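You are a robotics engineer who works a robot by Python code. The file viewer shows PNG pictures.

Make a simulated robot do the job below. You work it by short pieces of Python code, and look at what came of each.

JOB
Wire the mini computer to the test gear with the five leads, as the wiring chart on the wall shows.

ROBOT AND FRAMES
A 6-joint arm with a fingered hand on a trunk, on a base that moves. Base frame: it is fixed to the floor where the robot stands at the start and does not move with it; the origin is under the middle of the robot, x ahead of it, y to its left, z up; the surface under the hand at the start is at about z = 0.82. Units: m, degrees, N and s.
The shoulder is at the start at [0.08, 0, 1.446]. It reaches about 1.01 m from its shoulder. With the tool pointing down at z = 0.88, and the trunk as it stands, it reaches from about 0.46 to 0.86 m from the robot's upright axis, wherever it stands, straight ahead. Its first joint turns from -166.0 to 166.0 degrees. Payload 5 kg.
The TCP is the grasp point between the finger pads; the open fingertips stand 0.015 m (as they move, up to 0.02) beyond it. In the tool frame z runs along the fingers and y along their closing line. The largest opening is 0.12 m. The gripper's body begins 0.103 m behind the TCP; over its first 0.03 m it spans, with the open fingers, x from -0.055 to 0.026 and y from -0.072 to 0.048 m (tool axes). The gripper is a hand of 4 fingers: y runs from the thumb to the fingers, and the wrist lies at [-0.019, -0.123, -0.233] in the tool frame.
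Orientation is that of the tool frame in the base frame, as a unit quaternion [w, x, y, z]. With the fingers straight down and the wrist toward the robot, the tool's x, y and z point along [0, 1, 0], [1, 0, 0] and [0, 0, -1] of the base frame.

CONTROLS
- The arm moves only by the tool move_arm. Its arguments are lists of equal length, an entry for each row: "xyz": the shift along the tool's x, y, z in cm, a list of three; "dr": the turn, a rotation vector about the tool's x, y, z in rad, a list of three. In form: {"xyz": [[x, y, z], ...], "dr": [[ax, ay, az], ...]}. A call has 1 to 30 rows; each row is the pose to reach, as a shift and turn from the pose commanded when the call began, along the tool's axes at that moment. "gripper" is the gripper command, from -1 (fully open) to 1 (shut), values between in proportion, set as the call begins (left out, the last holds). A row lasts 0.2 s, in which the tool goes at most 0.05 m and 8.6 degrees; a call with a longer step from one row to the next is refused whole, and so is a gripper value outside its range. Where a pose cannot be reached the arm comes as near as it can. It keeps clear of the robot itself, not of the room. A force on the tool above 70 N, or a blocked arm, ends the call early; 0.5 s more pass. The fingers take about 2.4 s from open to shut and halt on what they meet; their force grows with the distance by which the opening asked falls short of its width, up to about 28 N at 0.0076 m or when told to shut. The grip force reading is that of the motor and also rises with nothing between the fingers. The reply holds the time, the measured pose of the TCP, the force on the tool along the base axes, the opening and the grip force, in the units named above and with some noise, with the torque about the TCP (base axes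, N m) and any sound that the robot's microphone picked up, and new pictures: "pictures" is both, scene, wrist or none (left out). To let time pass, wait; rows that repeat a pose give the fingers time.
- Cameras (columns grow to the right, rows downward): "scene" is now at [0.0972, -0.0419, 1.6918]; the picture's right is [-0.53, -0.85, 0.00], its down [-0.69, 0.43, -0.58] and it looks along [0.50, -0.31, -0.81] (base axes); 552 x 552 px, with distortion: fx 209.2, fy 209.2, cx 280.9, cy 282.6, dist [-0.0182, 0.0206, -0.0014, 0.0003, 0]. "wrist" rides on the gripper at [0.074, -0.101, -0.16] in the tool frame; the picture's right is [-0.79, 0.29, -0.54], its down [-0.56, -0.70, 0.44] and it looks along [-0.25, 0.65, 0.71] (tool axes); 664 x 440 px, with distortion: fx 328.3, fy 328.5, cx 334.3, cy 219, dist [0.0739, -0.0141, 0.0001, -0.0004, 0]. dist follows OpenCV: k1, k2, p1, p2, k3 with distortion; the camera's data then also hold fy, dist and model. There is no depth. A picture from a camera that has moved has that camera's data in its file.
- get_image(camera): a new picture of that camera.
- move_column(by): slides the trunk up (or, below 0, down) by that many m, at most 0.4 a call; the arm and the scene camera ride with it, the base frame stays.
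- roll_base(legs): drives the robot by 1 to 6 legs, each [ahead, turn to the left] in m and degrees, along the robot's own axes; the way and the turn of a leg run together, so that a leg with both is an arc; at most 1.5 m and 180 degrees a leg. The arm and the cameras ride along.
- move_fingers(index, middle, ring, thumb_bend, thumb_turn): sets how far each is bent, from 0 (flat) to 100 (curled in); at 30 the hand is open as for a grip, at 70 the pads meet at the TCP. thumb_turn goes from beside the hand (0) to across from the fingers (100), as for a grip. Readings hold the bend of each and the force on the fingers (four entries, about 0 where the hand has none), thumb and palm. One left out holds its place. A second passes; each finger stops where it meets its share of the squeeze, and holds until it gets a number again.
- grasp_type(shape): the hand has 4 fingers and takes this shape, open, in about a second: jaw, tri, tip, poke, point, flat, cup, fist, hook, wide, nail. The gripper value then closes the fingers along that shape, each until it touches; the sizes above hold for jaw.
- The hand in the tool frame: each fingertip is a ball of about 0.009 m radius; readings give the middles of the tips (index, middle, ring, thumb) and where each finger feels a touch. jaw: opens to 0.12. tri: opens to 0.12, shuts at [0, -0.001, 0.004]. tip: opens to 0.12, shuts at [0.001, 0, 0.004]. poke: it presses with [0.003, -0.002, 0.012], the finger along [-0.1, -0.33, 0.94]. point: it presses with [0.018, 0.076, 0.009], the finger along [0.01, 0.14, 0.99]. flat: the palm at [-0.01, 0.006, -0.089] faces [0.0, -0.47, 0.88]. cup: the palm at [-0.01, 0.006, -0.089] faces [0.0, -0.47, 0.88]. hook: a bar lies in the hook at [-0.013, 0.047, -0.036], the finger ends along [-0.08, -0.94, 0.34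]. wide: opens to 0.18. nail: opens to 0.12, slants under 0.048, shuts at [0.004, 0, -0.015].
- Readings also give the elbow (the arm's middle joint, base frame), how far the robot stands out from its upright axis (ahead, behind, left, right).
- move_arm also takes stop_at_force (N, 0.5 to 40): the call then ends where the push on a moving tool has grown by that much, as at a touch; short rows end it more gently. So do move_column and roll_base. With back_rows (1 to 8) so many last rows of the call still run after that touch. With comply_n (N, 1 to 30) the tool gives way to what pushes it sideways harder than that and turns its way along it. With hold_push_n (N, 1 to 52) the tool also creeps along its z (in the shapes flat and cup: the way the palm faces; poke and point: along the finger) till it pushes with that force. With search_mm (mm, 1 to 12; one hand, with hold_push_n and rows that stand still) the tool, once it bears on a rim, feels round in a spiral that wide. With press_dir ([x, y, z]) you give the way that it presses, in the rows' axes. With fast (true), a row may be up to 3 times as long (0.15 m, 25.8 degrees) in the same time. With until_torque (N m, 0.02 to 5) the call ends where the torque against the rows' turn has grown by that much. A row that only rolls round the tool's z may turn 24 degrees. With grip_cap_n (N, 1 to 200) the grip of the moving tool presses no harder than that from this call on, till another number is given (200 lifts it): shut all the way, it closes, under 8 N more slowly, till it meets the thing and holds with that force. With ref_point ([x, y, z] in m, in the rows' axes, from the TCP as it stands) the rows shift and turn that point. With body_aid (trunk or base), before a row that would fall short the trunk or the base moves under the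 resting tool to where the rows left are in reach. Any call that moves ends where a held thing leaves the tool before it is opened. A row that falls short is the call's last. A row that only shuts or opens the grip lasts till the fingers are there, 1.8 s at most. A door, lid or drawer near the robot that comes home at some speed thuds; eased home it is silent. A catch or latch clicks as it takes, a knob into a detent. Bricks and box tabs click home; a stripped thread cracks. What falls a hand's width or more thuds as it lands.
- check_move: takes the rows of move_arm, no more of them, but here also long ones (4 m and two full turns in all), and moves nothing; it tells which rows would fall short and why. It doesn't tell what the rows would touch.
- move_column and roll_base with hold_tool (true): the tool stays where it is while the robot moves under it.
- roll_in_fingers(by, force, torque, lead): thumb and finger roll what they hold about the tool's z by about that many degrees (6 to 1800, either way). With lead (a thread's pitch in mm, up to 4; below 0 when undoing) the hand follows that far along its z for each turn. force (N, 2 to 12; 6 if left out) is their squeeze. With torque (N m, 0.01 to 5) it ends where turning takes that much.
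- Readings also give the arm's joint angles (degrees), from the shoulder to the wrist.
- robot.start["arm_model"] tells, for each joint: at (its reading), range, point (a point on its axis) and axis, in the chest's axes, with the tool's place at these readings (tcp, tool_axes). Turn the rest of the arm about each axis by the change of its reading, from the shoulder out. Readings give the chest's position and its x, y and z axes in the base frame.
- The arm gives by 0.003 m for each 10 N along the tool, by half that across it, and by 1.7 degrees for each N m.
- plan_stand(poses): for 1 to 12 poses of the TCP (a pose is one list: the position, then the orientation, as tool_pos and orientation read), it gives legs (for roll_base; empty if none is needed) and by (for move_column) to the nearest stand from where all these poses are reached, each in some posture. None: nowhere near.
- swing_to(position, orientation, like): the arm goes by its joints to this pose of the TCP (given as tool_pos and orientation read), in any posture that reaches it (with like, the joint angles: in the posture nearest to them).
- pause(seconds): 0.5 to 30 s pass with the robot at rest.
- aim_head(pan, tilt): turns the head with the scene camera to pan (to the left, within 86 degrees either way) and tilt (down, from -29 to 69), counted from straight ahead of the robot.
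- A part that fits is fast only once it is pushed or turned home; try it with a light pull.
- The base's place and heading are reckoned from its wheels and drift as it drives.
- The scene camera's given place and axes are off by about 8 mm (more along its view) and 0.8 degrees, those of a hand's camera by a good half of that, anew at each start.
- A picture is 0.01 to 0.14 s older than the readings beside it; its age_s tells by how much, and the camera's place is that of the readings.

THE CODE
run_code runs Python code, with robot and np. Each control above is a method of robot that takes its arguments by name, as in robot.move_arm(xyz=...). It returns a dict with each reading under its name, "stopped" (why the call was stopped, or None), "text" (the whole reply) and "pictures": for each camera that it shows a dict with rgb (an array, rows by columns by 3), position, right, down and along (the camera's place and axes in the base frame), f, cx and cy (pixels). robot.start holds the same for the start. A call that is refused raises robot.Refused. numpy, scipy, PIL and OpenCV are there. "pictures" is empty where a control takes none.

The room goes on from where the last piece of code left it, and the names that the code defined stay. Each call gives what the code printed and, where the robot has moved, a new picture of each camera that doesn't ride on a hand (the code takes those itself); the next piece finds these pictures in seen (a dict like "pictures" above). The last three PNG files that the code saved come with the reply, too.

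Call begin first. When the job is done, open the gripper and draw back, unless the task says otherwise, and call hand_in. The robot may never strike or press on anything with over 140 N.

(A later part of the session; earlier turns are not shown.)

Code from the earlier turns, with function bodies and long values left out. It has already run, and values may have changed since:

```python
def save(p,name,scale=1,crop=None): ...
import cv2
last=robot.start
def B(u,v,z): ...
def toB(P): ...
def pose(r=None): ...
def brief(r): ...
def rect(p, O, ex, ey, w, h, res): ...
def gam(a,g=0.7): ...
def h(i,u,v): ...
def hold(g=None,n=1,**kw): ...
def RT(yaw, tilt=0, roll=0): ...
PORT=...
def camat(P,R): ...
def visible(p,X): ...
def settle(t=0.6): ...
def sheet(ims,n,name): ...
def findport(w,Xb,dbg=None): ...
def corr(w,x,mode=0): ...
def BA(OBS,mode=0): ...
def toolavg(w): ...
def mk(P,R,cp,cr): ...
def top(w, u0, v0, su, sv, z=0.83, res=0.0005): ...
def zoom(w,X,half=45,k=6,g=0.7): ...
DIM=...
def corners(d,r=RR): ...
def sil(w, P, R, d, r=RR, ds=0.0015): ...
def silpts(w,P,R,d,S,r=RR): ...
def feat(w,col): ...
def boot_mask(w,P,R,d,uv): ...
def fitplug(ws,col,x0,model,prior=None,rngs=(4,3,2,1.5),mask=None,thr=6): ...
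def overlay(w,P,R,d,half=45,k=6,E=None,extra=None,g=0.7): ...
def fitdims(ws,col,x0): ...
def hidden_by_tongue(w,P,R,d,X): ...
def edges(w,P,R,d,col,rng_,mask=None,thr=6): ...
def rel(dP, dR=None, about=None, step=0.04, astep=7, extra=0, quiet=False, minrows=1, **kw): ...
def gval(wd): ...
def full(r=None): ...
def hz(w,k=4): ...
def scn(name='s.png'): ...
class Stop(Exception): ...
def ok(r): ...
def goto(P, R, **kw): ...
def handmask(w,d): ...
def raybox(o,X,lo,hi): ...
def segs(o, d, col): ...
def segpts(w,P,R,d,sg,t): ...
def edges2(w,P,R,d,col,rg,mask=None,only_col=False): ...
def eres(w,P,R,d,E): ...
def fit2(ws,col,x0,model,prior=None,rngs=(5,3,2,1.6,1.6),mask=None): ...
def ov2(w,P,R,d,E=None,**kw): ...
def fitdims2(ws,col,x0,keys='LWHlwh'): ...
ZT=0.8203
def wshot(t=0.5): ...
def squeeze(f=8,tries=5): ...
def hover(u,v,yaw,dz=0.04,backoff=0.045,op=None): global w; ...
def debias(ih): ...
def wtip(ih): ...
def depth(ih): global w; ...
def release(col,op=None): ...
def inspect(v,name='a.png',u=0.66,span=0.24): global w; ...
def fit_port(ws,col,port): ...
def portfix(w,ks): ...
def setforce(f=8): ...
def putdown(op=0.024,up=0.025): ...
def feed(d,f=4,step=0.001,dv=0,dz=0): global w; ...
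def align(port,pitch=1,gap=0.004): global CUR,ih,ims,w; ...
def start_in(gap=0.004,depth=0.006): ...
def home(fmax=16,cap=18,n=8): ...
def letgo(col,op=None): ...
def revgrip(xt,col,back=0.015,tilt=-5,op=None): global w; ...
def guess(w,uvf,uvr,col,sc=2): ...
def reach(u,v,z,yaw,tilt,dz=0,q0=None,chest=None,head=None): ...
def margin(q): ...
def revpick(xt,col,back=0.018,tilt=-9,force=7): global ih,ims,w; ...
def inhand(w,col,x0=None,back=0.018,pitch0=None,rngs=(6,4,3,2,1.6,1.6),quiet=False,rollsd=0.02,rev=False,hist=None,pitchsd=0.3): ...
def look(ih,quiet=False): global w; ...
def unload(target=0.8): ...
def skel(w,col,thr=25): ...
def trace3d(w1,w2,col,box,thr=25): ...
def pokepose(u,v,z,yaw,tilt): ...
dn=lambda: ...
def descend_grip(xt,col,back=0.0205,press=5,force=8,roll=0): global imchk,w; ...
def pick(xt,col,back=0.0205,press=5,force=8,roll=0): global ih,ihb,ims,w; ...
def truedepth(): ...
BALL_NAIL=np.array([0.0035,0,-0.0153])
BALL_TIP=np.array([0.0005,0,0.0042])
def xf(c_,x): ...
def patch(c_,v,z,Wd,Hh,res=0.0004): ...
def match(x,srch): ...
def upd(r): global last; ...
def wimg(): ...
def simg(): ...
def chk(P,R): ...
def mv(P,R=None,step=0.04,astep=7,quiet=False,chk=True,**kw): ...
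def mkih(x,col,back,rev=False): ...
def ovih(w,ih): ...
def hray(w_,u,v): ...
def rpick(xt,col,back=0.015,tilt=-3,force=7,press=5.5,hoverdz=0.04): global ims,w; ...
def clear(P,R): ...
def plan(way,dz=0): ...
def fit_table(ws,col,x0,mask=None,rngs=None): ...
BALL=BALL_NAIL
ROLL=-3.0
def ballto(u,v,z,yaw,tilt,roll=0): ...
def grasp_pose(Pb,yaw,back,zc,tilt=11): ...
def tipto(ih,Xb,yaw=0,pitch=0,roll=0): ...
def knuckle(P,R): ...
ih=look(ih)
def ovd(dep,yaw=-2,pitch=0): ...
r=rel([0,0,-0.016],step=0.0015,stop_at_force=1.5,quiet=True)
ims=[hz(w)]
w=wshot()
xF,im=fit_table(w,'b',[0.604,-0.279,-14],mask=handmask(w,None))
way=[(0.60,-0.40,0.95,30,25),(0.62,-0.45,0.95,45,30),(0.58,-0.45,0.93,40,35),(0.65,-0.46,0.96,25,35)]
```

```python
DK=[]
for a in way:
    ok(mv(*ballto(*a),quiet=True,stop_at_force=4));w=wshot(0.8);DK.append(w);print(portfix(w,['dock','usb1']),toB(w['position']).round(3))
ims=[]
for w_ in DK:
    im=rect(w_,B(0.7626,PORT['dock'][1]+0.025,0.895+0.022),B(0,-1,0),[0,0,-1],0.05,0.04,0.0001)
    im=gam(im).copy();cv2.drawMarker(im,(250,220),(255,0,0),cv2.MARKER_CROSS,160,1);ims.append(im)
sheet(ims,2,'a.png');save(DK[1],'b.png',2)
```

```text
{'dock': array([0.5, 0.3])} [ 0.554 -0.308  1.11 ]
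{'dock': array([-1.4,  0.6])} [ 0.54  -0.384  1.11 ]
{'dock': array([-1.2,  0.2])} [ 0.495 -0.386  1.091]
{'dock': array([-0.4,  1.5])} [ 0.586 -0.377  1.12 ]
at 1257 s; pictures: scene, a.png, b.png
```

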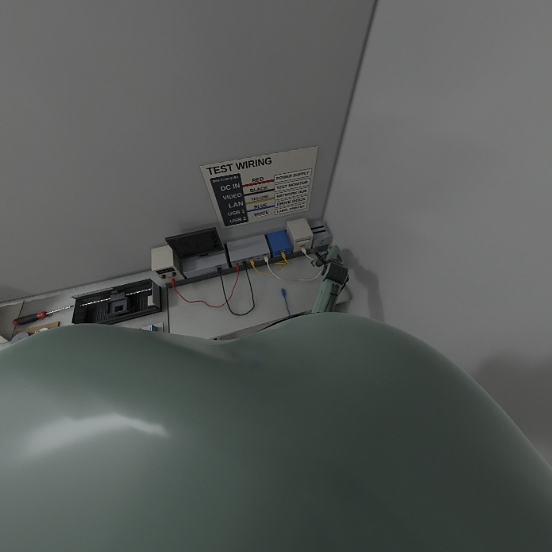

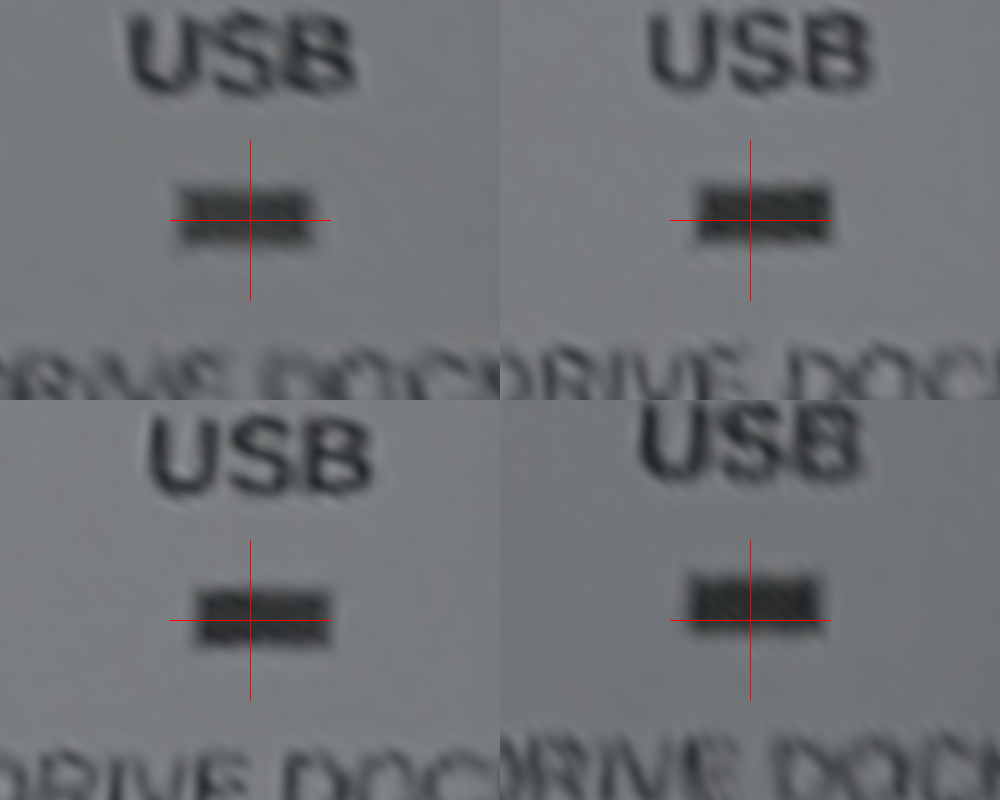

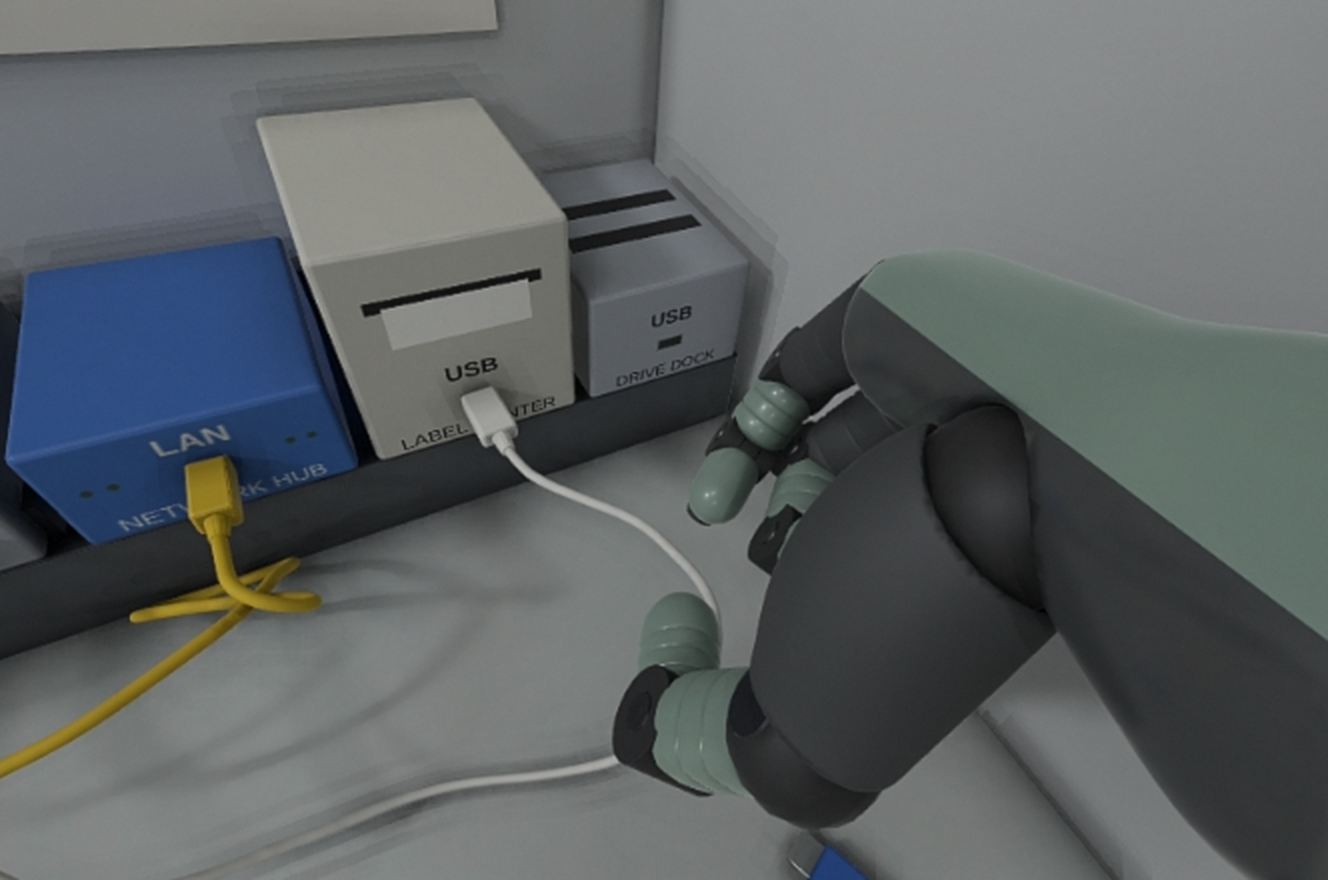

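```python
PORT['dock']=np.array([0.7626,-0.5206,0.8952])
ROLL=-1.2;ROLL0=np.radians(-ROLL);TILT=9
ok(mv(*ballto(0.60,-0.36,0.96,5,12),quiet=True))
ok(mv(*grasp_pose(xF[:2],xF[2],0.04,ZT+0.08,tilt=TILT),quiet=True,gripper=gval(0.028)))
ok(mv(*grasp_pose(xF[:2],xF[2],0.04,ZT+0.035,tilt=TILT),quiet=True,stop_at_force=3));w=wshot()
xF,im=fit_table(w,'b',xF,mask=handmask(w,None));print(last['joint angles'])
ims=[]
try:
    pick(xF,'b',back=0.021,press=6.5,force=7)
finally:
    sheet([cv2.resize(i,(600,600)) for i in [im]+ims],2,'a.png')
```

```text
table fit b [ 0.6028 -0.2735] -4.4 pitch -0.3 (166, 0.75)
[-48.2, -1.8, 0.0, 94.2, -38.7, -88.6, 98.9]
table fit b [ 0.604  -0.2726] -3.9 pitch 0.2 (109, 0.72)
{'mean force': [-0.8, -0.17, 6.79], 'wrist_torque': [0.12, -0.03, 0.03], 'gripper_width': 0.0277, 'finger_force': 0.1, 'bend': [71.0, 93.0, 95.0, 48.0, 100.0], 'finger forces': [0.2, 0.0, 0.1, 0.1, 6.5, 0.0], 'touch': [None, None, None, [-0.0036, -0.0206, -0.0065]]} tips [0.0038, 0.0235, -0.0137] [0.0034, -0.0236, -0.0169]
ball at [ 0.583  -0.2715  0.8295]
{'mean force': [0.13, 0.36, 3.54], 'wrist_torque': [-0.01, 0.04, 0.01], 'gripper_width': 0.0123, 'finger_force': 6.7, 'bend': [74.0, 100.0, 100.0, 48.0, 100.0], 'finger forces': [7.1, 0.0, 0.1, 0.0, 8.1, 0.0], 'touch': [[0.0028, 0.0067, -0.0114], None, None, [0.0022, -0.0116, -0.014]]} tips [0.005, 0.0118, -0.0142] [0.0028, -0.0186, -0.0176]
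in hand [  2.4  -3.3 -12.1] ypr [ 2.1 -9.1  1.7] e 4.1 sc 0.007 sd [0.4 0.7 1. ] (97, 0.84) | world mid [ 0.5825 -0.2678  0.825 ] tip [ 0.6133 -0.2692  0.825 ] ypr [-2.5 -0.   0.7]
   on bench: debiased tip z 0.825 should be 0.8245
cap 15.9 force 7.4
in hand [ 2.1 -3.2 -9.9] ypr [ 2.8 -9.5  1.6] e 5.4 sc 0.001 sd [0.4 0.7 1. ] (102, 0.62) | world mid [ 0.5816 -0.2676  0.8329] tip [ 0.6123 -0.2686  0.8326] ypr [-1.9 -0.5  0.7]
{'mean force': [0.12, -0.02, -0.29], 'wrist_torque': [0.01, -0.03, 0.01], 'gripper_width': 0.0087, 'finger_force': 7.0, 'bend': [74.0, 100.0, 100.0, 48.0, 100.0], 'finger forces': [6.7, 0.1, 0.1, 0.0, 6.4, 0.0], 'touch': [[0.0041, 0.0052, -0.013], None, None, [0.0033, -0.0104, -0.0148]]} tips [0.0059, 0.0114, -0.0141] [0.0031, -0.0179, -0.0173]
at 1275 s; pictures: scene, a.png
```

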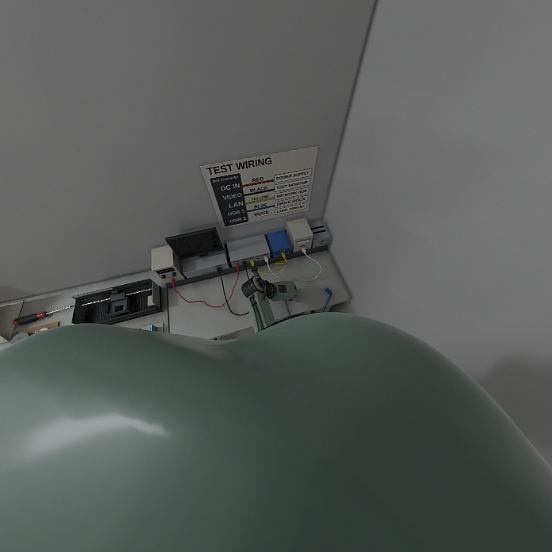

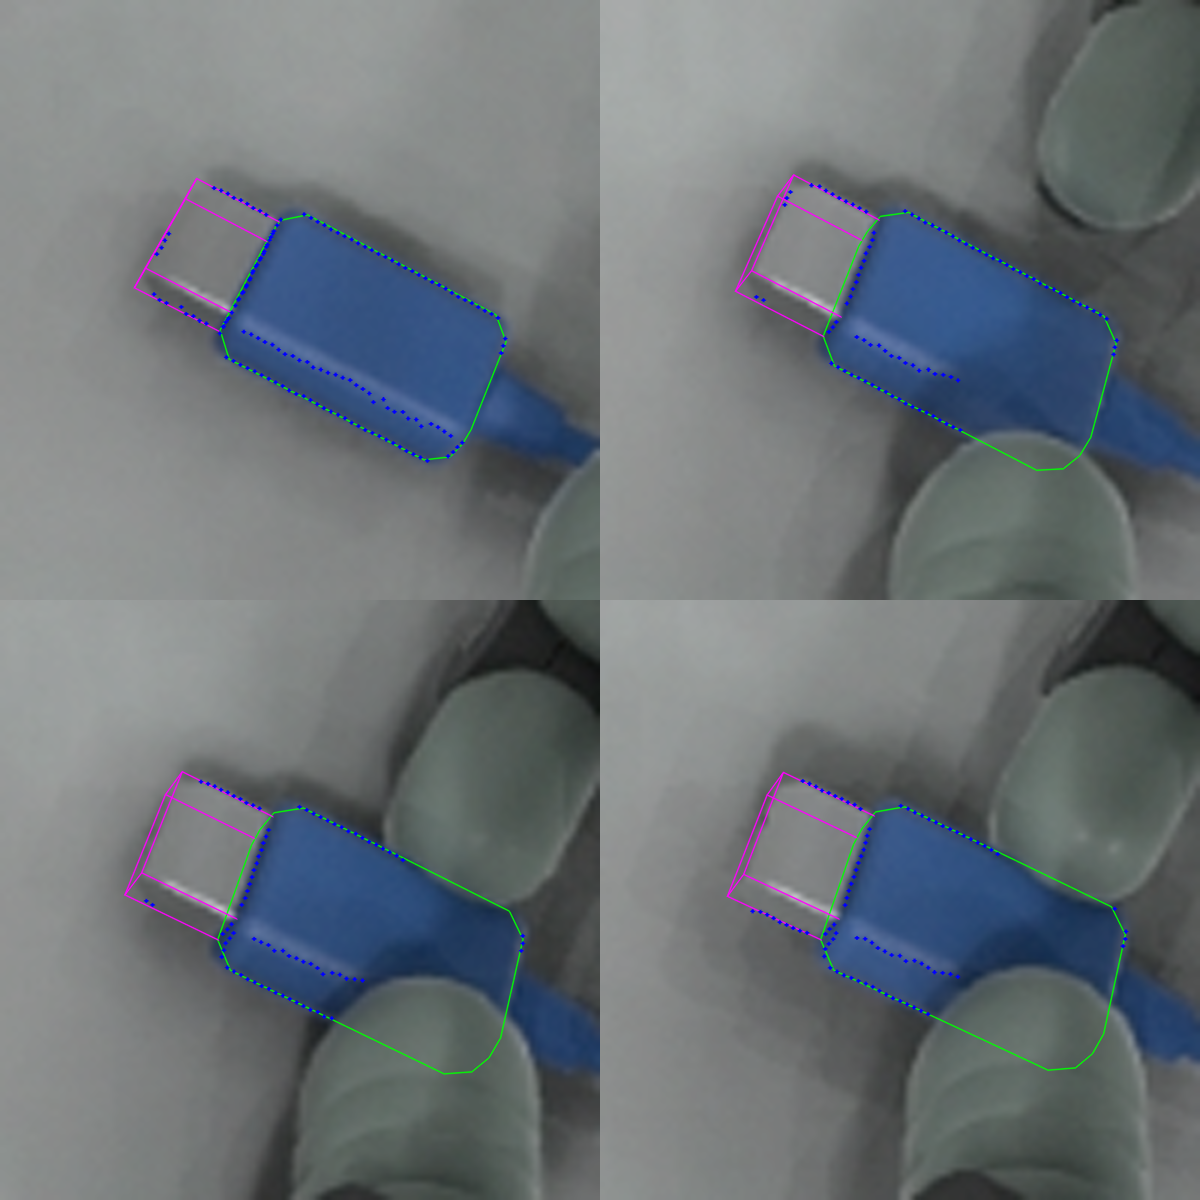

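```python
way=[(0.58,-0.285,0.88,-8,TILT,ROLL),(0.60,-0.35,0.92,-15,TILT,ROLL),(0.63,-0.43,0.93,-15,TILT,ROLL),(0.665,-0.48,0.93,-10,TILT,ROLL)]
ims=[]
for a in way:
    ok(mv(*ballto(*a),step=0.01,astep=3,quiet=True,stop_at_force=4));ih=look(ih);ims.append(ih['im'])
CUR='dock';X=PORT[CUR]
YW=-6;ax=np.array([np.cos(np.radians(YW)),np.sin(np.radians(YW)),0]);RL=-1.5
P,R=tipto(ih,X+ax*0.005,YW,0.5,RL);print('knuckle gap',knuckle(P,R),clear(P,R))
ok(goto(*tipto(ih,X-ax*0.03+[0,0.006,0.006],YW,0.5,RL),step=0.008,astep=2,stop_at_force=3,quiet=True));ih=look(ih);ims.append(ih['im'])
r=goto(*tipto(ih,X-ax*0.014+[0,0.001,0],YW,0.5,RL),step=0.004,stop_at_force=2,quiet=True);ih=look(ih);ims.append(ih['im']);print(r['stopped'],knuckle(w['P'],w['R']));full()
print(((wtip(ih)-X)*1000).round(1))
sheet(ims,3,'a.png');save(w,'b.png',2);s=scn()
```

```text
in hand [ 2.  -3.1 -9.9] ypr [ 2.5 -9.2  1.3] e 5.4 sc 0.01 sd [0.4 0.7 1. ] (90, 0.61) | world mid [ 0.5788 -0.2809  0.875 ] tip [ 0.6095 -0.2837  0.8748] ypr [-5.2 -0.3  0.2]
in hand [ 2.2 -3.3 -9.4] ypr [ 0.6 -8.8  0.8] e 5.3 sc 0.007 sd [0.4 0.7 1.1] (92, 0.53) | world mid [ 0.602  -0.348   0.9134] tip [ 0.6318 -0.3558  0.9136] ypr [-14.7   0.4  -0.5]
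in hand [  2.4  -3.3 -10.5] ypr [ 0.  -8.8  1.7] e 4.9 sc 0.01 sd [0.4 0.8 1.1] (86, 0.69) | world mid [ 0.6318 -0.4264  0.9253] tip [ 0.6616 -0.4343  0.9254] ypr [-14.8   0.2   0.4]
in hand [  2.3  -3.3 -10.5] ypr [ 1.3 -8.2  1.7] e 4.9 sc 0.012 sd [0.4 0.8 1.1] (80, 0.65) | world mid [ 0.6645 -0.4772  0.925 ] tip [ 0.695  -0.4818  0.9255] ypr [-8.5  0.8  0.7]
knuckle gap 0.00032275685737293003 (-2, 'box0/4')
in hand [  2.2  -3.3 -10.2] ypr [ 0.6 -8.8  1.4] e 4.9 sc 0.014 sd [0.4 0.8 1.1] (72, 0.68) | world mid [ 0.702  -0.5086  0.9015] tip [ 0.7326 -0.5123  0.9016] ypr [-6.9  0.1 -1.6]
in hand [  2.3  -3.2 -10.2] ypr [ 1.3 -8.6  1.3] e 5.0 sc 0.009 sd [0.4 0.8 1. ] (88, 0.76) | world mid [ 0.7182 -0.5159  0.8941] tip [ 0.7489 -0.5188  0.8944] ypr [-5.3  0.5 -1.7]
None 0.002163611145278188
{'mean force': [-0.13, -0.25, -0.1], 'wrist_torque': [0.0, -0.01, -0.01], 'gripper_width': 0.0094, 'finger_force': 7.4, 'bend': [74.0, 100.0, 100.0, 48.0, 100.0], 'finger forces': [7.0, 0.1, 0.0, 0.0, 7.0, 0.0], 'touch': [[0.0036, 0.0049, -0.0126], None, None, [0.0029, -0.0117, -0.0151]]} tips [0.0059, 0.0114, -0.0141] [0.0031, -0.0179, -0.0174]
[-13.7   1.8  -0.8]
at 1294 s; pictures: scene, a.png, b.png, s.png
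```

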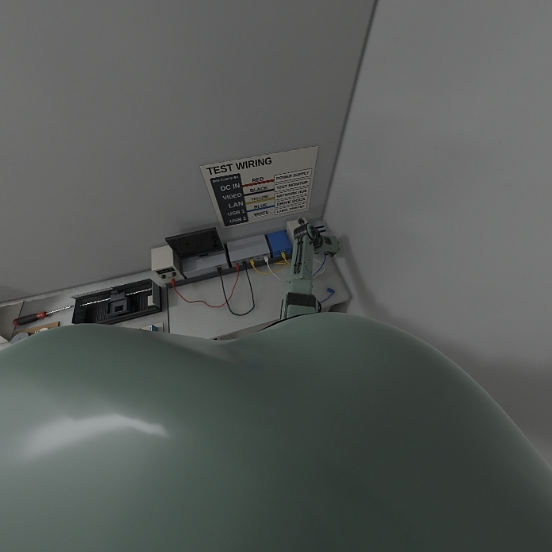

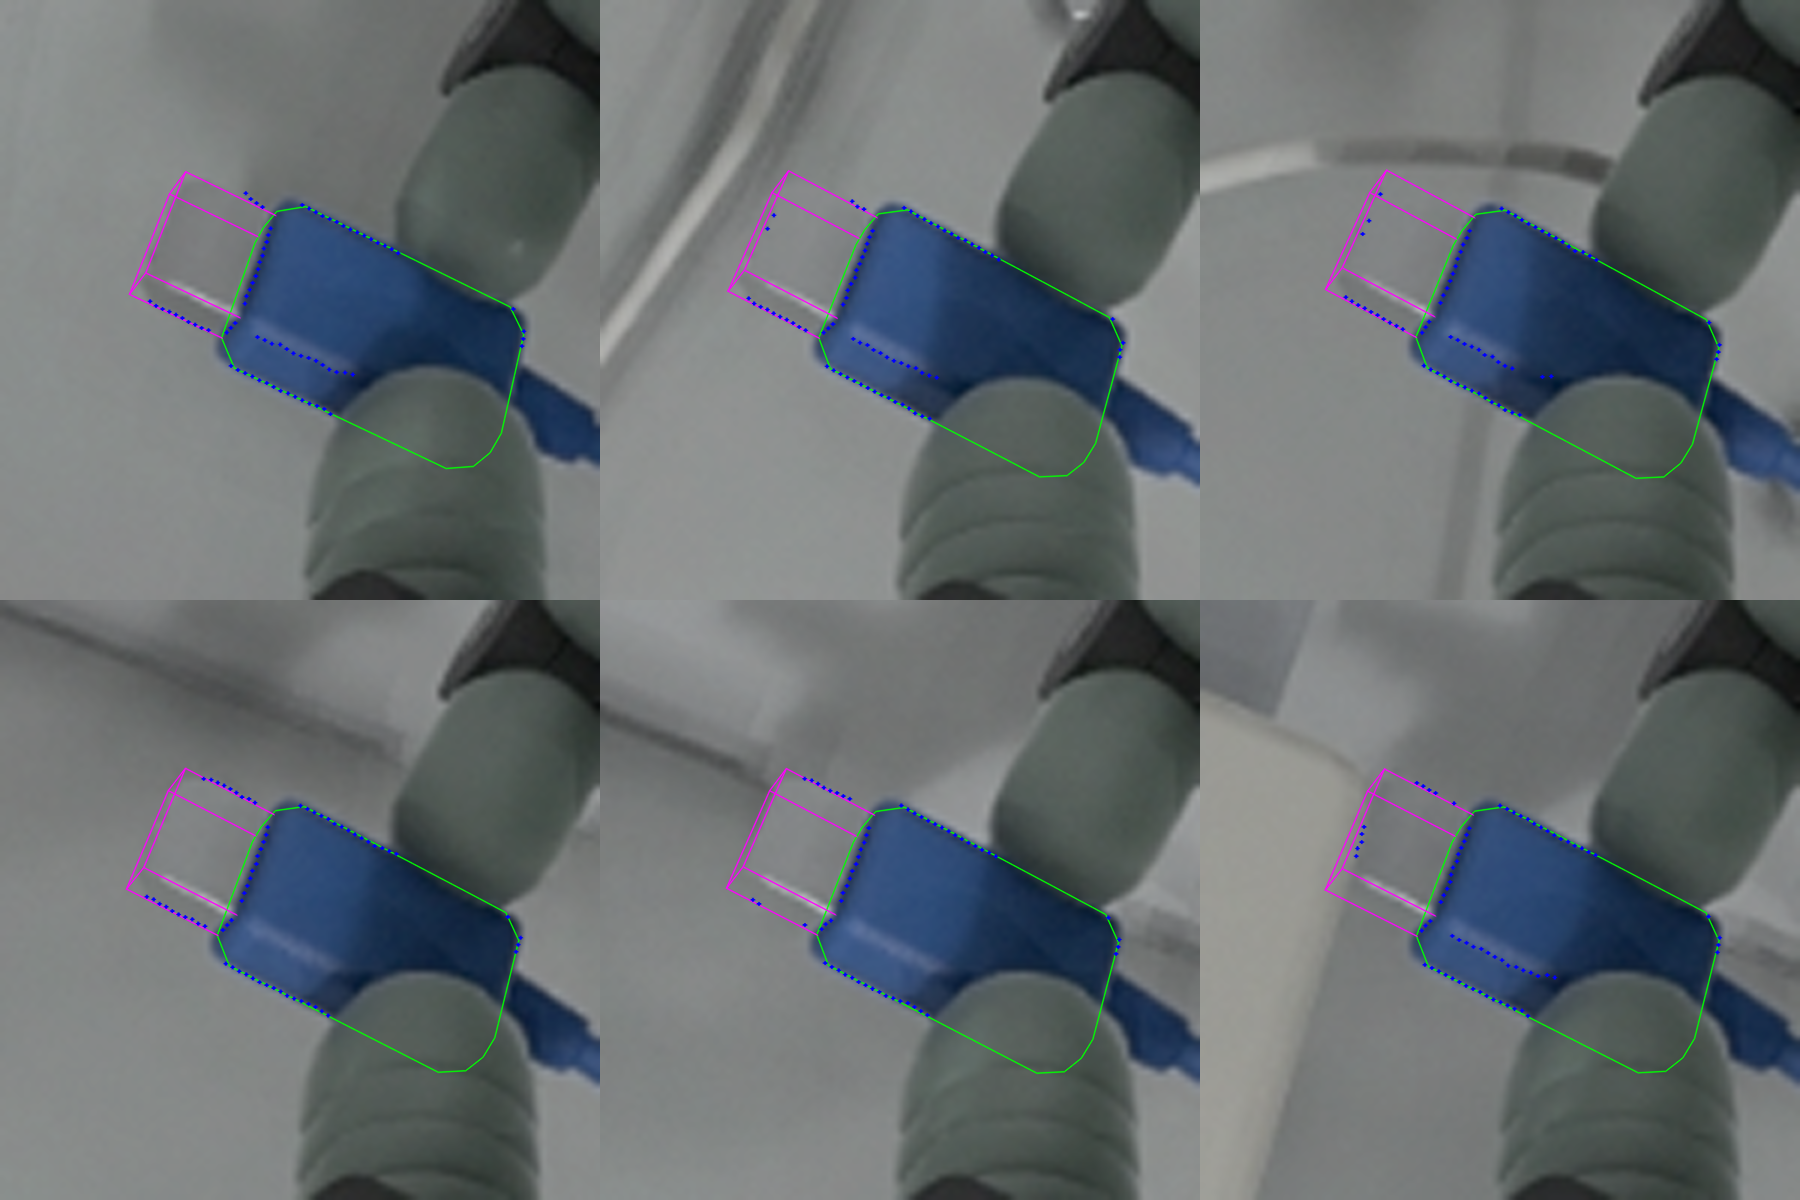

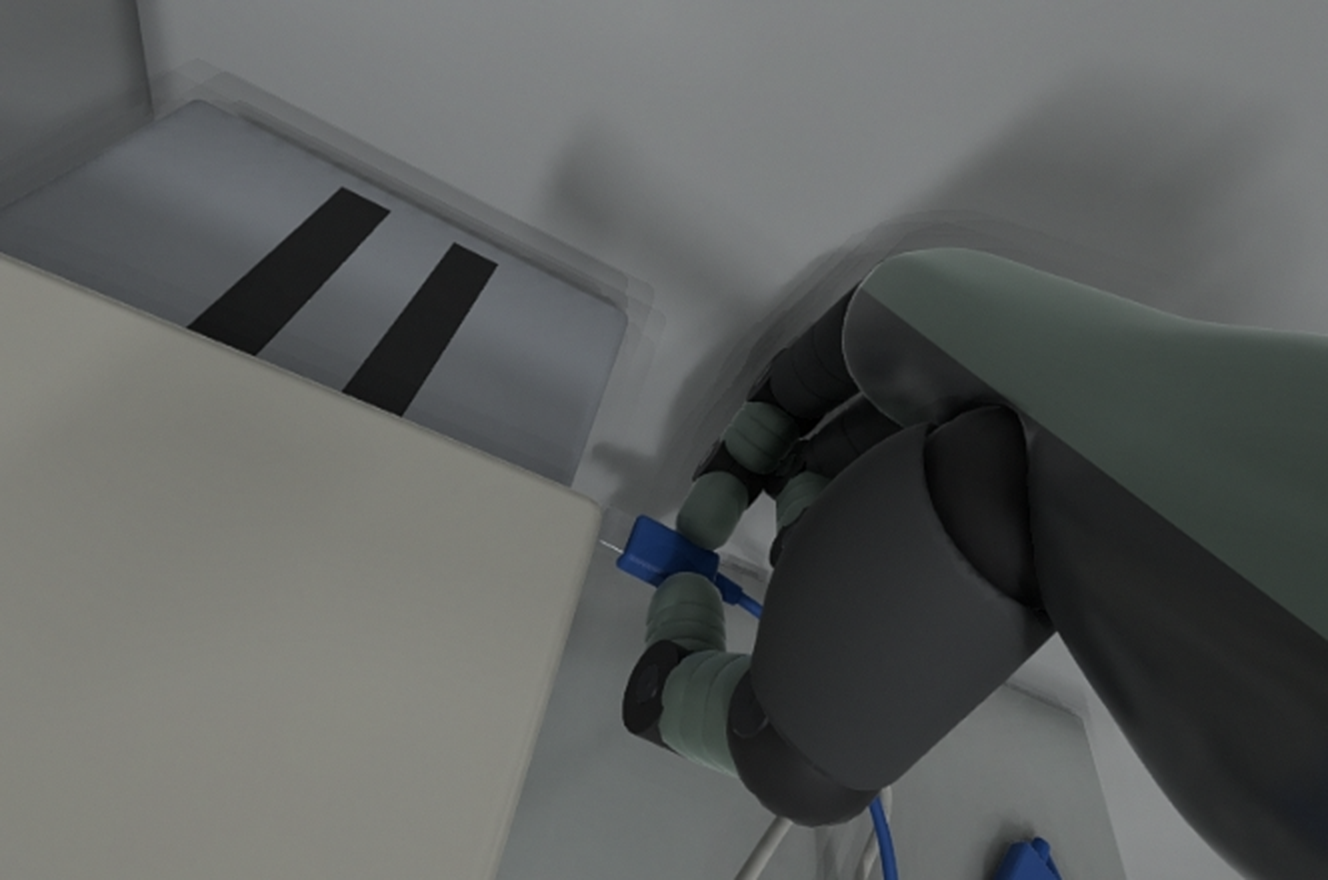

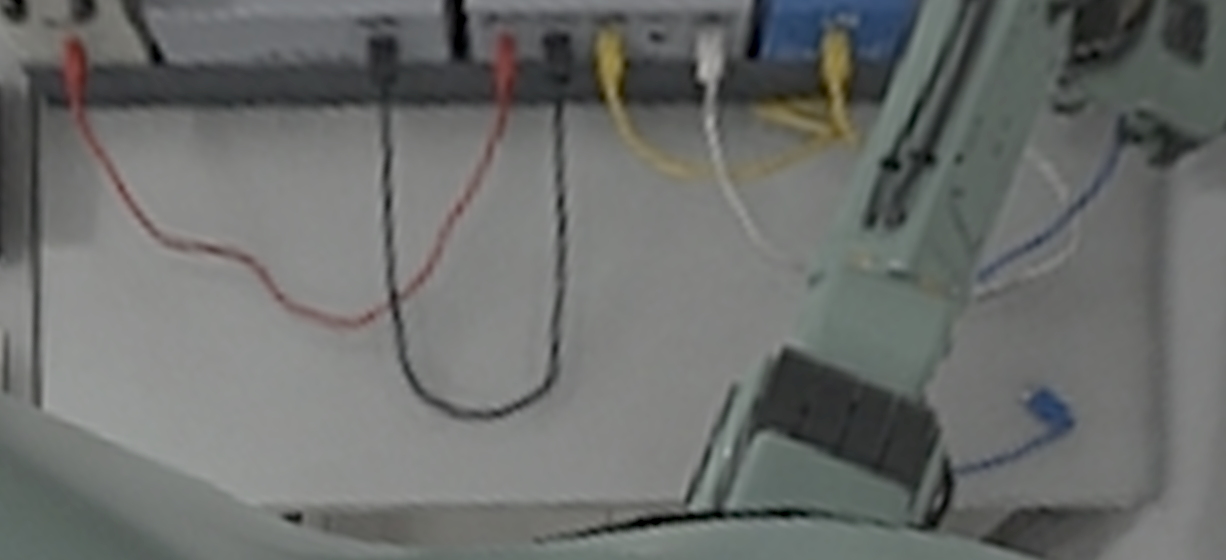

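```python
print(PORT,DIM,BALL,BALL_NAIL,BALL_TIP)
w=wshot()
from PIL import Image
Image.fromarray(w['rgb']).resize((1328,880),Image.LANCZOS).save('w.png')
```

```text
{'psu': array([0.7624, 0.2008, 0.8945]), 'mvid': array([ 0.7626, -0.0089,  0.895 ]), 'dcin': array([ 0.7626, -0.0939,  0.895 ]), 'vid': array([ 0.7626, -0.1289,  0.895 ]), 'lan': array([ 0.7626, -0.1639,  0.895 ]), 'usb1': array([ 0.7626, -0.1989,  0.895 ]), 'usb2': array([ 0.7626, -0.2339,  0.895 ]), 'hub': array([ 0.7626, -0.3182,  0.895 ]), 'prn': array([ 0.7626, -0.4213,  0.895 ]), 'dock': array([ 0.7626, -0.5206,  0.8952])} {'y': {'L': np.float64(0.027429371105122786), 'W': np.float64(0.013064817373043795), 'H': np.float64(0.011573470741066644), 'l': np.float64(0.013036958854794532), 'w': np.float64(0.010515126508259063), 'h': np.float64(0.0089370657536151), 'c': 0.002}, 'k': {'L': 0.0275, 'W': 0.0195, 'H': 0.0106, 'l': 0.0093, 'w': 0.0135, 'h': 0.0044, 'c': 0.0012}, 'r': {'L': np.float64(0.027276782262150585), 'W': np.float64(0.010321551490952789), 'H': np.float64(0.0108540850477921), 'l': 0.0105, 'w': 0.0055, 'h': 0.0055, 'c': 0.0015}, 'b': {'L': 0.0275, 'W': 0.0158, 'H': 0.0083, 'l': 0.0098, 'w': 0.012, 'h': 0.0046, 'c': 0.0012}, 'w': {'L': 0.0275, 'W': 0.0158, 'H': 0.0083, 'l': 0.0098, 'w': 0.012, 'h': 0.0046, 'c': 0.0012}} [ 0.0035  0.     -0.0153] [ 0.0035  0.     -0.0153] [0.0005 0.     0.0042]
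at 1295 s; pictures: scene, w.png
```

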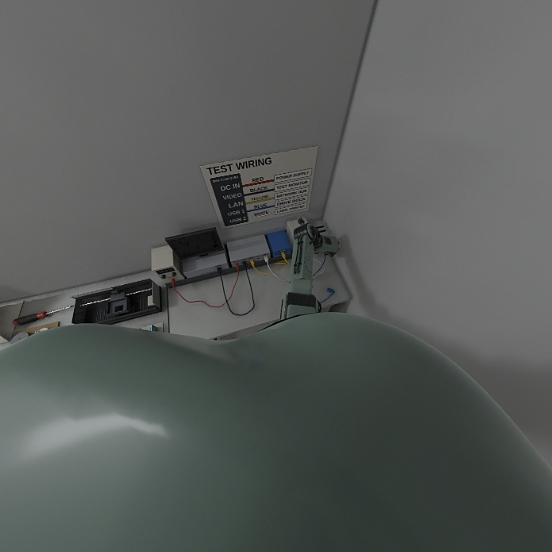

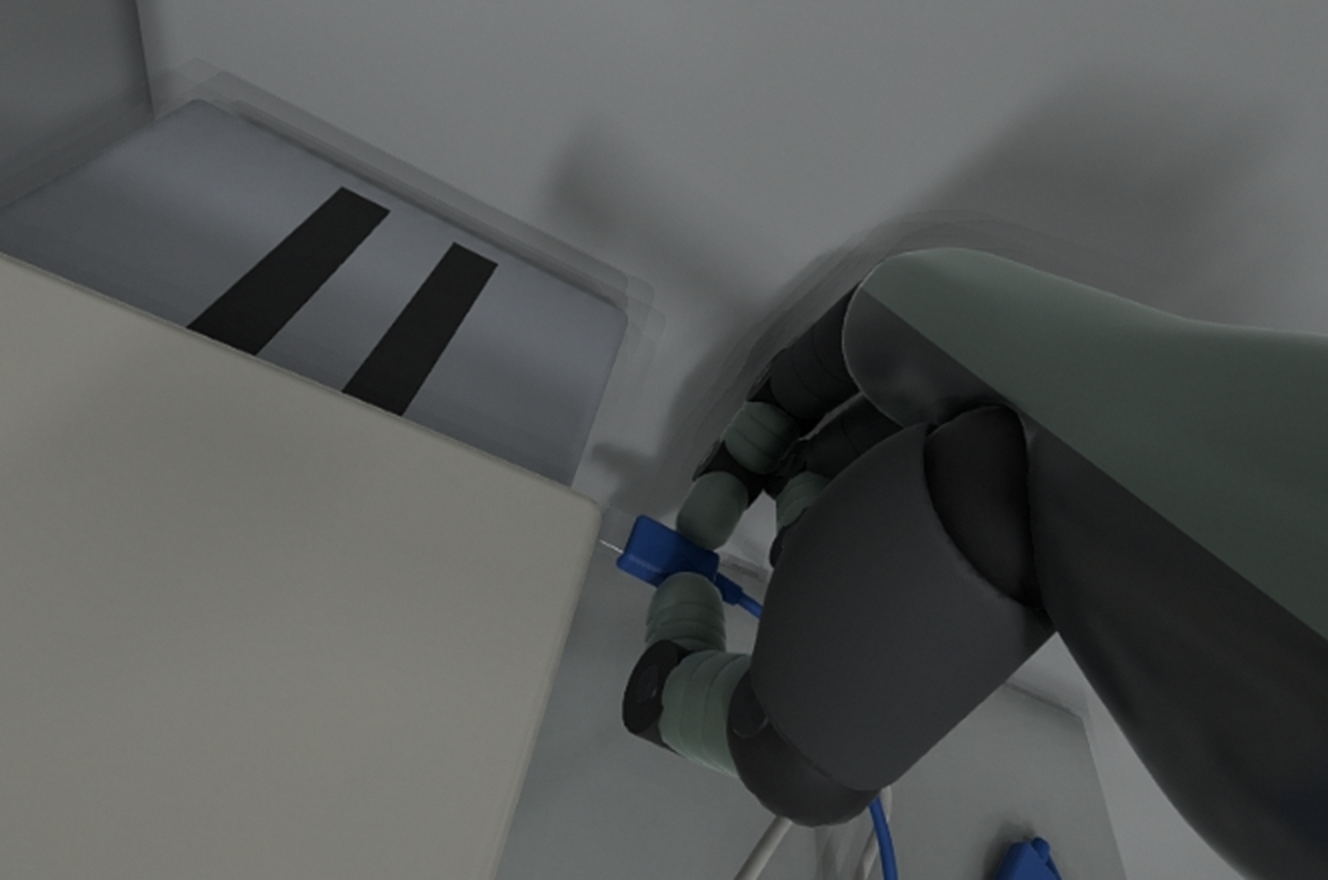

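```python
ih=look(ih);ims=[cv2.resize(ih['im'],(600,520))]
full()
P,R=tipto(ih,X-ax*0.005,YW,0.5,RL)
print('knuckle',knuckle(P,R), toB(P-w['P']))
r=goto(P,R,step=0.002,stop_at_force=3,quiet=True);print(r['stopped'])
w=wshot();full()
print('tip err',((wtip(ih)-X)*1000).round(1),'knuckle',knuckle(w['P'],w['R']))
ims.append(ovih(w,ih));sheet(ims,2,'chk.png')
```

```text
in hand [  2.3  -3.3 -10.4] ypr [ 1.3 -8.4  2.8] e 5.4 sc 0.008 sd [0.4 0.8 1.4] (77, 0.62) | world mid [ 0.7182 -0.5157  0.8943] tip [ 0.7489 -0.5185  0.8947] ypr [-5.2  0.7 -0.3]
{'mean force': [0.13, -0.35, -0.08], 'wrist_torque': [-0.05, -0.01, -0.03], 'gripper_width': 0.0094, 'finger_force': 7.4, 'bend': [74.0, 100.0, 100.0, 48.0, 100.0], 'finger forces': [7.1, 0.0, 0.1, 0.1, 7.0, 0.0], 'touch': [[0.0031, 0.0051, -0.0119], None, None, [0.0026, -0.0103, -0.0146]]} tips [0.0059, 0.0114, -0.0141] [0.0031, -0.0179, -0.0174]
knuckle 0.002044975400907534 [ 0.0087 -0.0013  0.0007]
None
{'mean force': [0.01, -0.47, -0.18], 'wrist_torque': [0.03, 0.0, 0.05], 'gripper_width': 0.0094, 'finger_force': 7.7, 'bend': [74.0, 100.0, 100.0, 48.0, 100.0], 'finger forces': [7.1, 0.0, 0.0, 0.1, 7.0, 0.0], 'touch': [[0.003, 0.0051, -0.0118], None, None, [0.0031, -0.0102, -0.0154]]} tips [0.0059, 0.0114, -0.0141] [0.0031, -0.0179, -0.0174]
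tip err [-5.   0.1  0. ] knuckle 0.0017116688499843047
at 1297 s; pictures: scene, chk.png
```

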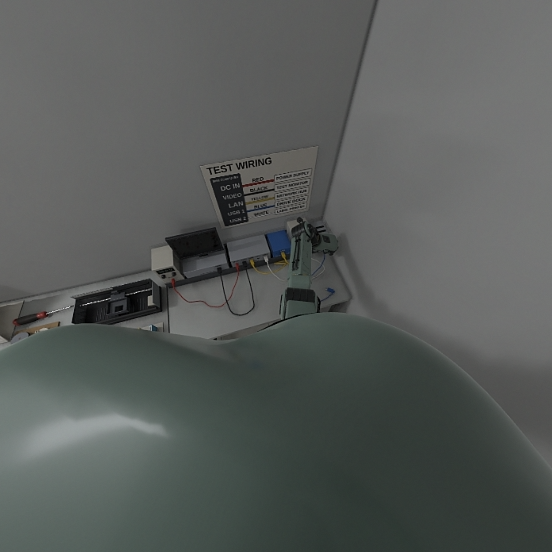

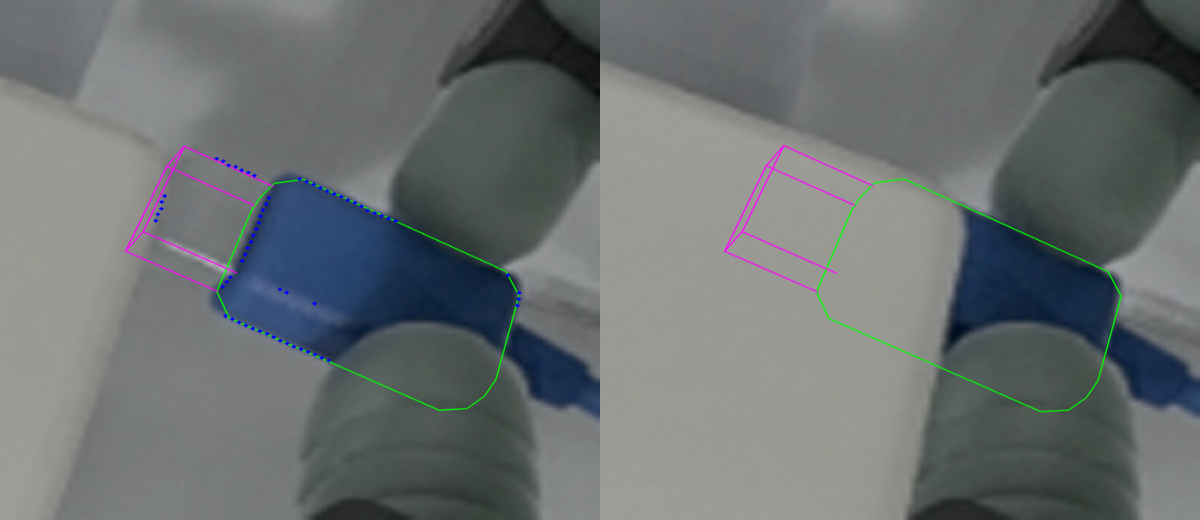

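```python
ims=[]
r=feed(0.0045,3,dv=-0.0001);ims.append(ovih(w,ih));print(knuckle(w['P'],w['R']))
if not r['stopped'] and r['F'][0]>-2:
    r=feed(0.0015,3,dv=-0.0001);ims.append(ovih(w,ih));print(knuckle(w['P'],w['R']))
    if not r['stopped'] and r['F'][0]>-2.5:
        r=feed(0.0015,3,dv=-0.0001);ims.append(ovih(w,ih));print(knuckle(w['P'],w['R']))
sheet(ims,3,'chk.png');full()
```

```text
feed 4.5 F [-0.2  0.  -0.2] T [-0.01 -0.    0.02] ff [7.0, 0.0, 0.0, 0.0, 6.9, 0.0] tip [-1.   0.2  0.2] []
0.0018222731154003968
feed 1.5 F [-0.1  0.   0.2] T [-0.01  0.03 -0.01] ff [7.1, 0.1, 0.0, 0.1, 7.0, 0.1] tip [ 1.3 -0.  -0.1] []
0.001642882923913347
feed 1.5 F [-0.7 -0.1 -0.4] T [ 0.02 -0.   -0.04] ff [7.1, 0.0, 0.0, 0.1, 6.9, 0.0] tip [ 2.   0.6 -0.7] []
0.0021693369319898403
{'mean force': [-0.69, 0.14, -0.4], 'wrist_torque': [0.02, -0.01, -0.04], 'gripper_width': 0.0094, 'finger_force': 7.1, 'bend': [74.0, 100.0, 100.0, 48.0, 100.0], 'finger forces': [7.1, 0.0, 0.0, 0.1, 6.9, 0.0], 'touch': [[0.004, 0.0056, -0.0136], None, None, [0.0028, -0.0092, -0.0145]]} tips [0.0059, 0.0114, -0.0141] [0.0031, -0.0179, -0.0174]
at 1302 s; pictures: scene, chk.png
```

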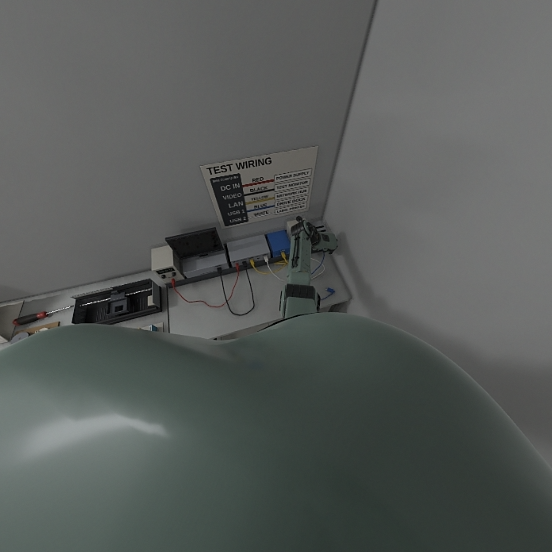

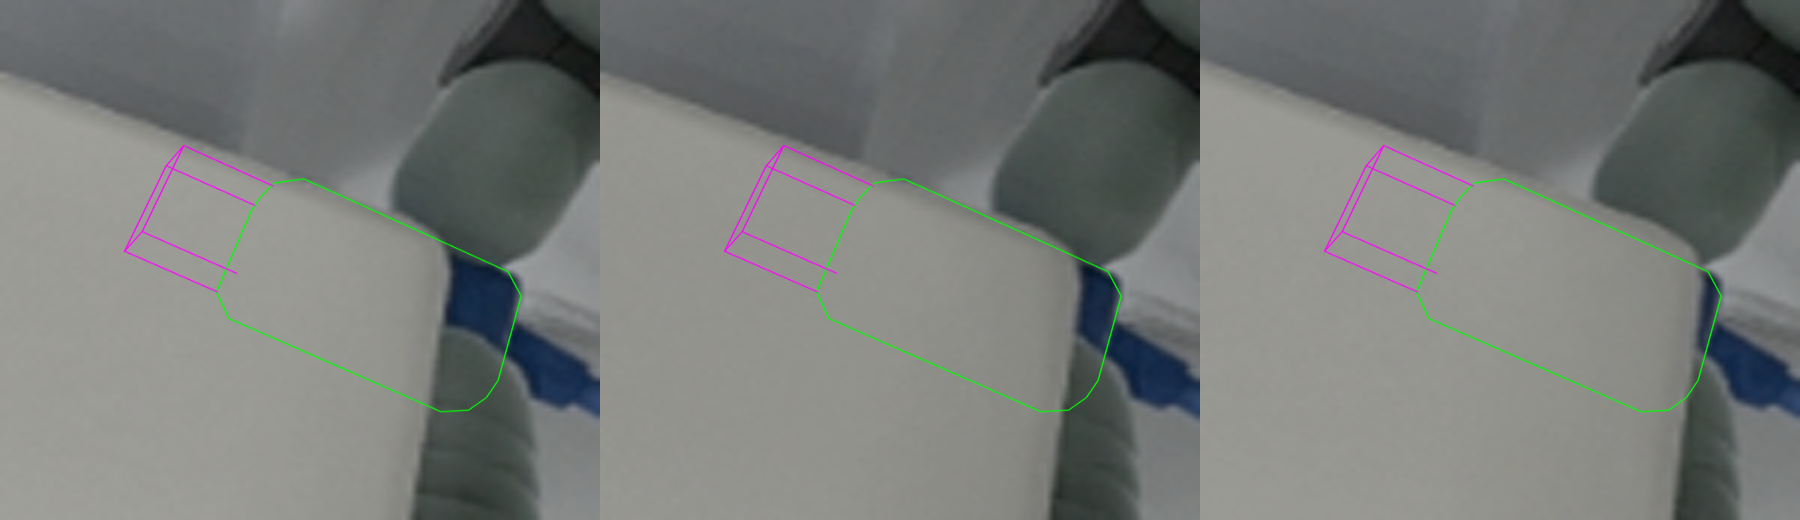

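```python
ims=[]
for i in range(3):
    r=feed(0.0012,3,dv=-0.0001);ims.append(ovih(w,ih));print(knuckle(w['P'],w['R']),last['gripper_width'],last['bend'])
    if r['F'][0]<-4.5: break
sheet(ims,3,'chk.png');full()
```

```text
feed 1.2 F [-1.7 -0.2 -0.2] T [ 0.   -0.01  0.01] ff [6.9, 0.1, 0.0, 0.0, 6.7, 0.1] tip [ 1.8  0.9 -0.3] []
0.002507179457223674 0.0094 [74.0, 100.0, 100.0, 48.0, 100.0]
feed 1.2 F [-2.5  0.   0.3] T [ 0.03 -0.04  0.03] ff [13.6, 0.0, 0.0, 0.1, 13.6, 0.0] tip [ 3.9 -0.  -0.7] []
0.0015152319875086917 0.0089 [74.0, 100.0, 100.0, 48.0, 100.0]
feed 1.2 F [-4.5 -0.7 -0.1] T [ 0.01 -0.05  0.02] ff [13.9, 0.0, 0.0, 0.0, 13.0, 0.0] tip [ 4.8 -0.4 -0.3] []
0.0013355261594706347 0.0089 [74.0, 100.0, 100.0, 48.0, 100.0]
{'mean force': [-4.42, 1.01, -0.1], 'wrist_torque': [-0.01, -0.05, 0.02], 'gripper_width': 0.0089, 'finger_force': 16.3, 'bend': [74.0, 100.0, 100.0, 48.0, 100.0], 'finger forces': [13.9, 0.0, 0.0, 0.0, 13.0, 0.0], 'touch': [[0.0024, 0.0062, -0.0109], None, None, [0.0009, -0.0096, -0.0123]]} tips [0.0059, 0.0114, -0.0141] [0.001, -0.0167, -0.0172]
at 1306 s; pictures: scene, chk.png
```

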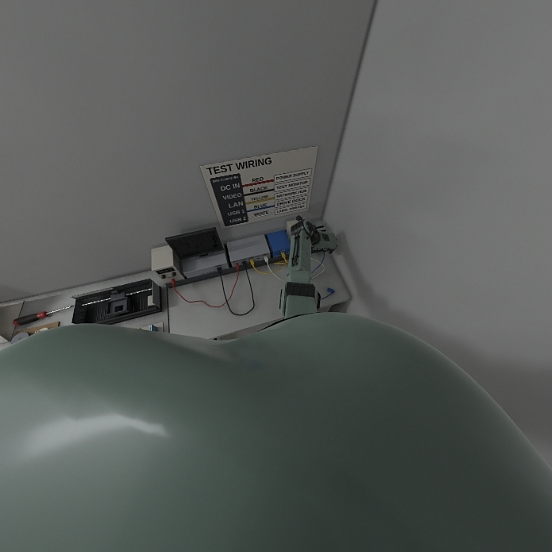

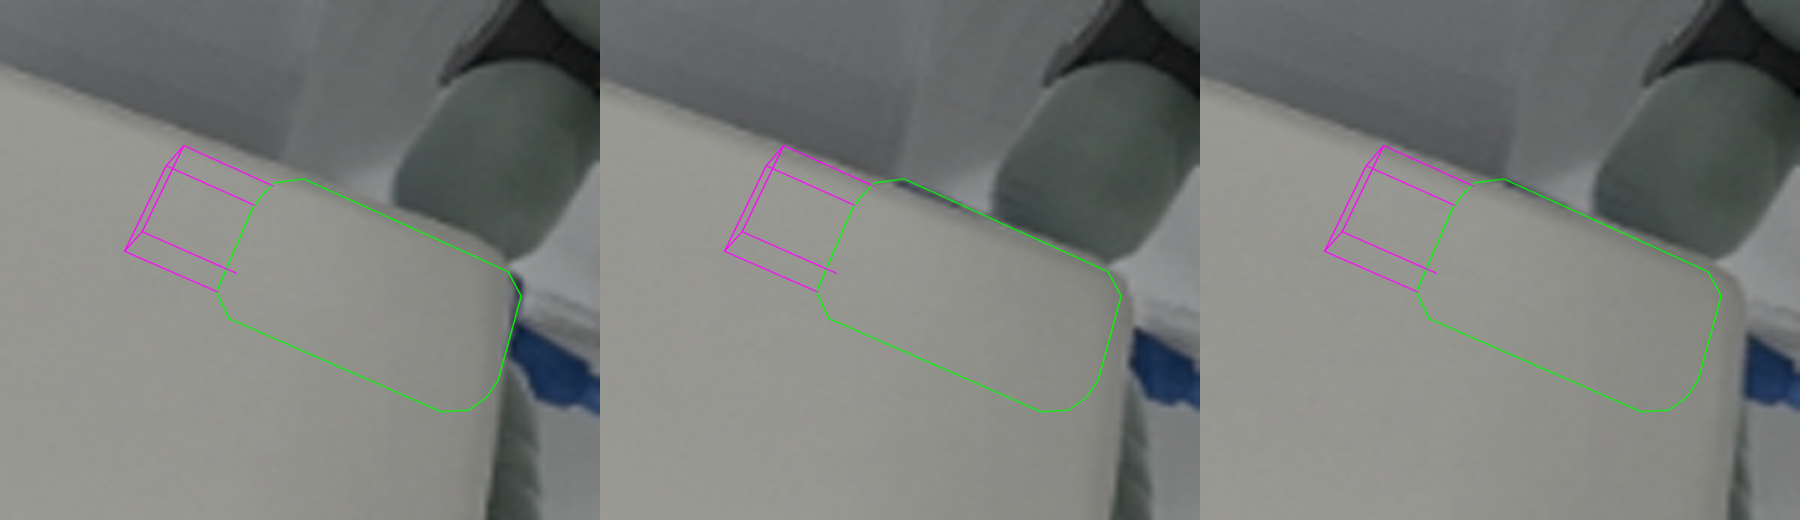

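```python
ims=[ovd(0.004)]
r=feed(0.0012,3,dv=-0.0001);ims.append(ovd(0.005));print(knuckle(w['P'],w['R']),last['gripper_width'],last['bend'])
full()
if r['F'][0]>-6:
    r=feed(0.001,3,dv=-0.0001);ims.append(ovd(0.005));print(knuckle(w['P'],w['R']),last['gripper_width'],last['bend'])
    full()
sheet(ims,3,'chk.png')
```

```text
feed 1.2 F [-4.5 -0.9  0. ] T [ 0.   -0.03  0.  ] ff [13.5, 0.1, 0.0, 0.0, 12.2, 0.0] tip [ 5.1 -0.9  1.1] []
0.0008518251576731251 0.0089 [74.0, 100.0, 100.0, 48.0, 100.0]
{'mean force': [-4.52, 0.83, 0.03], 'wrist_torque': [-0.01, -0.03, 0.0], 'gripper_width': 0.0089, 'finger_force': 15.9, 'bend': [74.0, 100.0, 100.0, 48.0, 100.0], 'finger forces': [13.5, 0.1, 0.0, 0.0, 12.2, 0.0], 'touch': [[0.0037, 0.0057, -0.0125], None, None, [0.0023, -0.0097, -0.0153]]} tips [0.0059, 0.0114, -0.0141] [0.001, -0.0167, -0.0172]
feed 1.0 F [-6.2 -1.6  1.1] T [ 0.05 -0.12 -0.02] ff [15.4, 0.0, 0.0, 0.0, 13.6, 0.0] tip [6.4 0.7 0.5] []
0.0023678551412845694 0.0088 [74.0, 100.0, 100.0, 48.0, 100.0]
{'mean force': [-6.35, 0.81, 1.1], 'wrist_torque': [0.0, -0.13, -0.02], 'gripper_width': 0.0088, 'finger_force': 15.9, 'bend': [74.0, 100.0, 100.0, 48.0, 100.0], 'finger forces': [15.4, 0.0, 0.0, 0.0, 13.6, 0.0], 'touch': [[0.0035, 0.0053, -0.0127], None, None, [0.0023, -0.0096, -0.0147]]} tips [0.0059, 0.0114, -0.0141] [0.0024, -0.0173, -0.0168]
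at 1308 s; pictures: scene, chk.png
```

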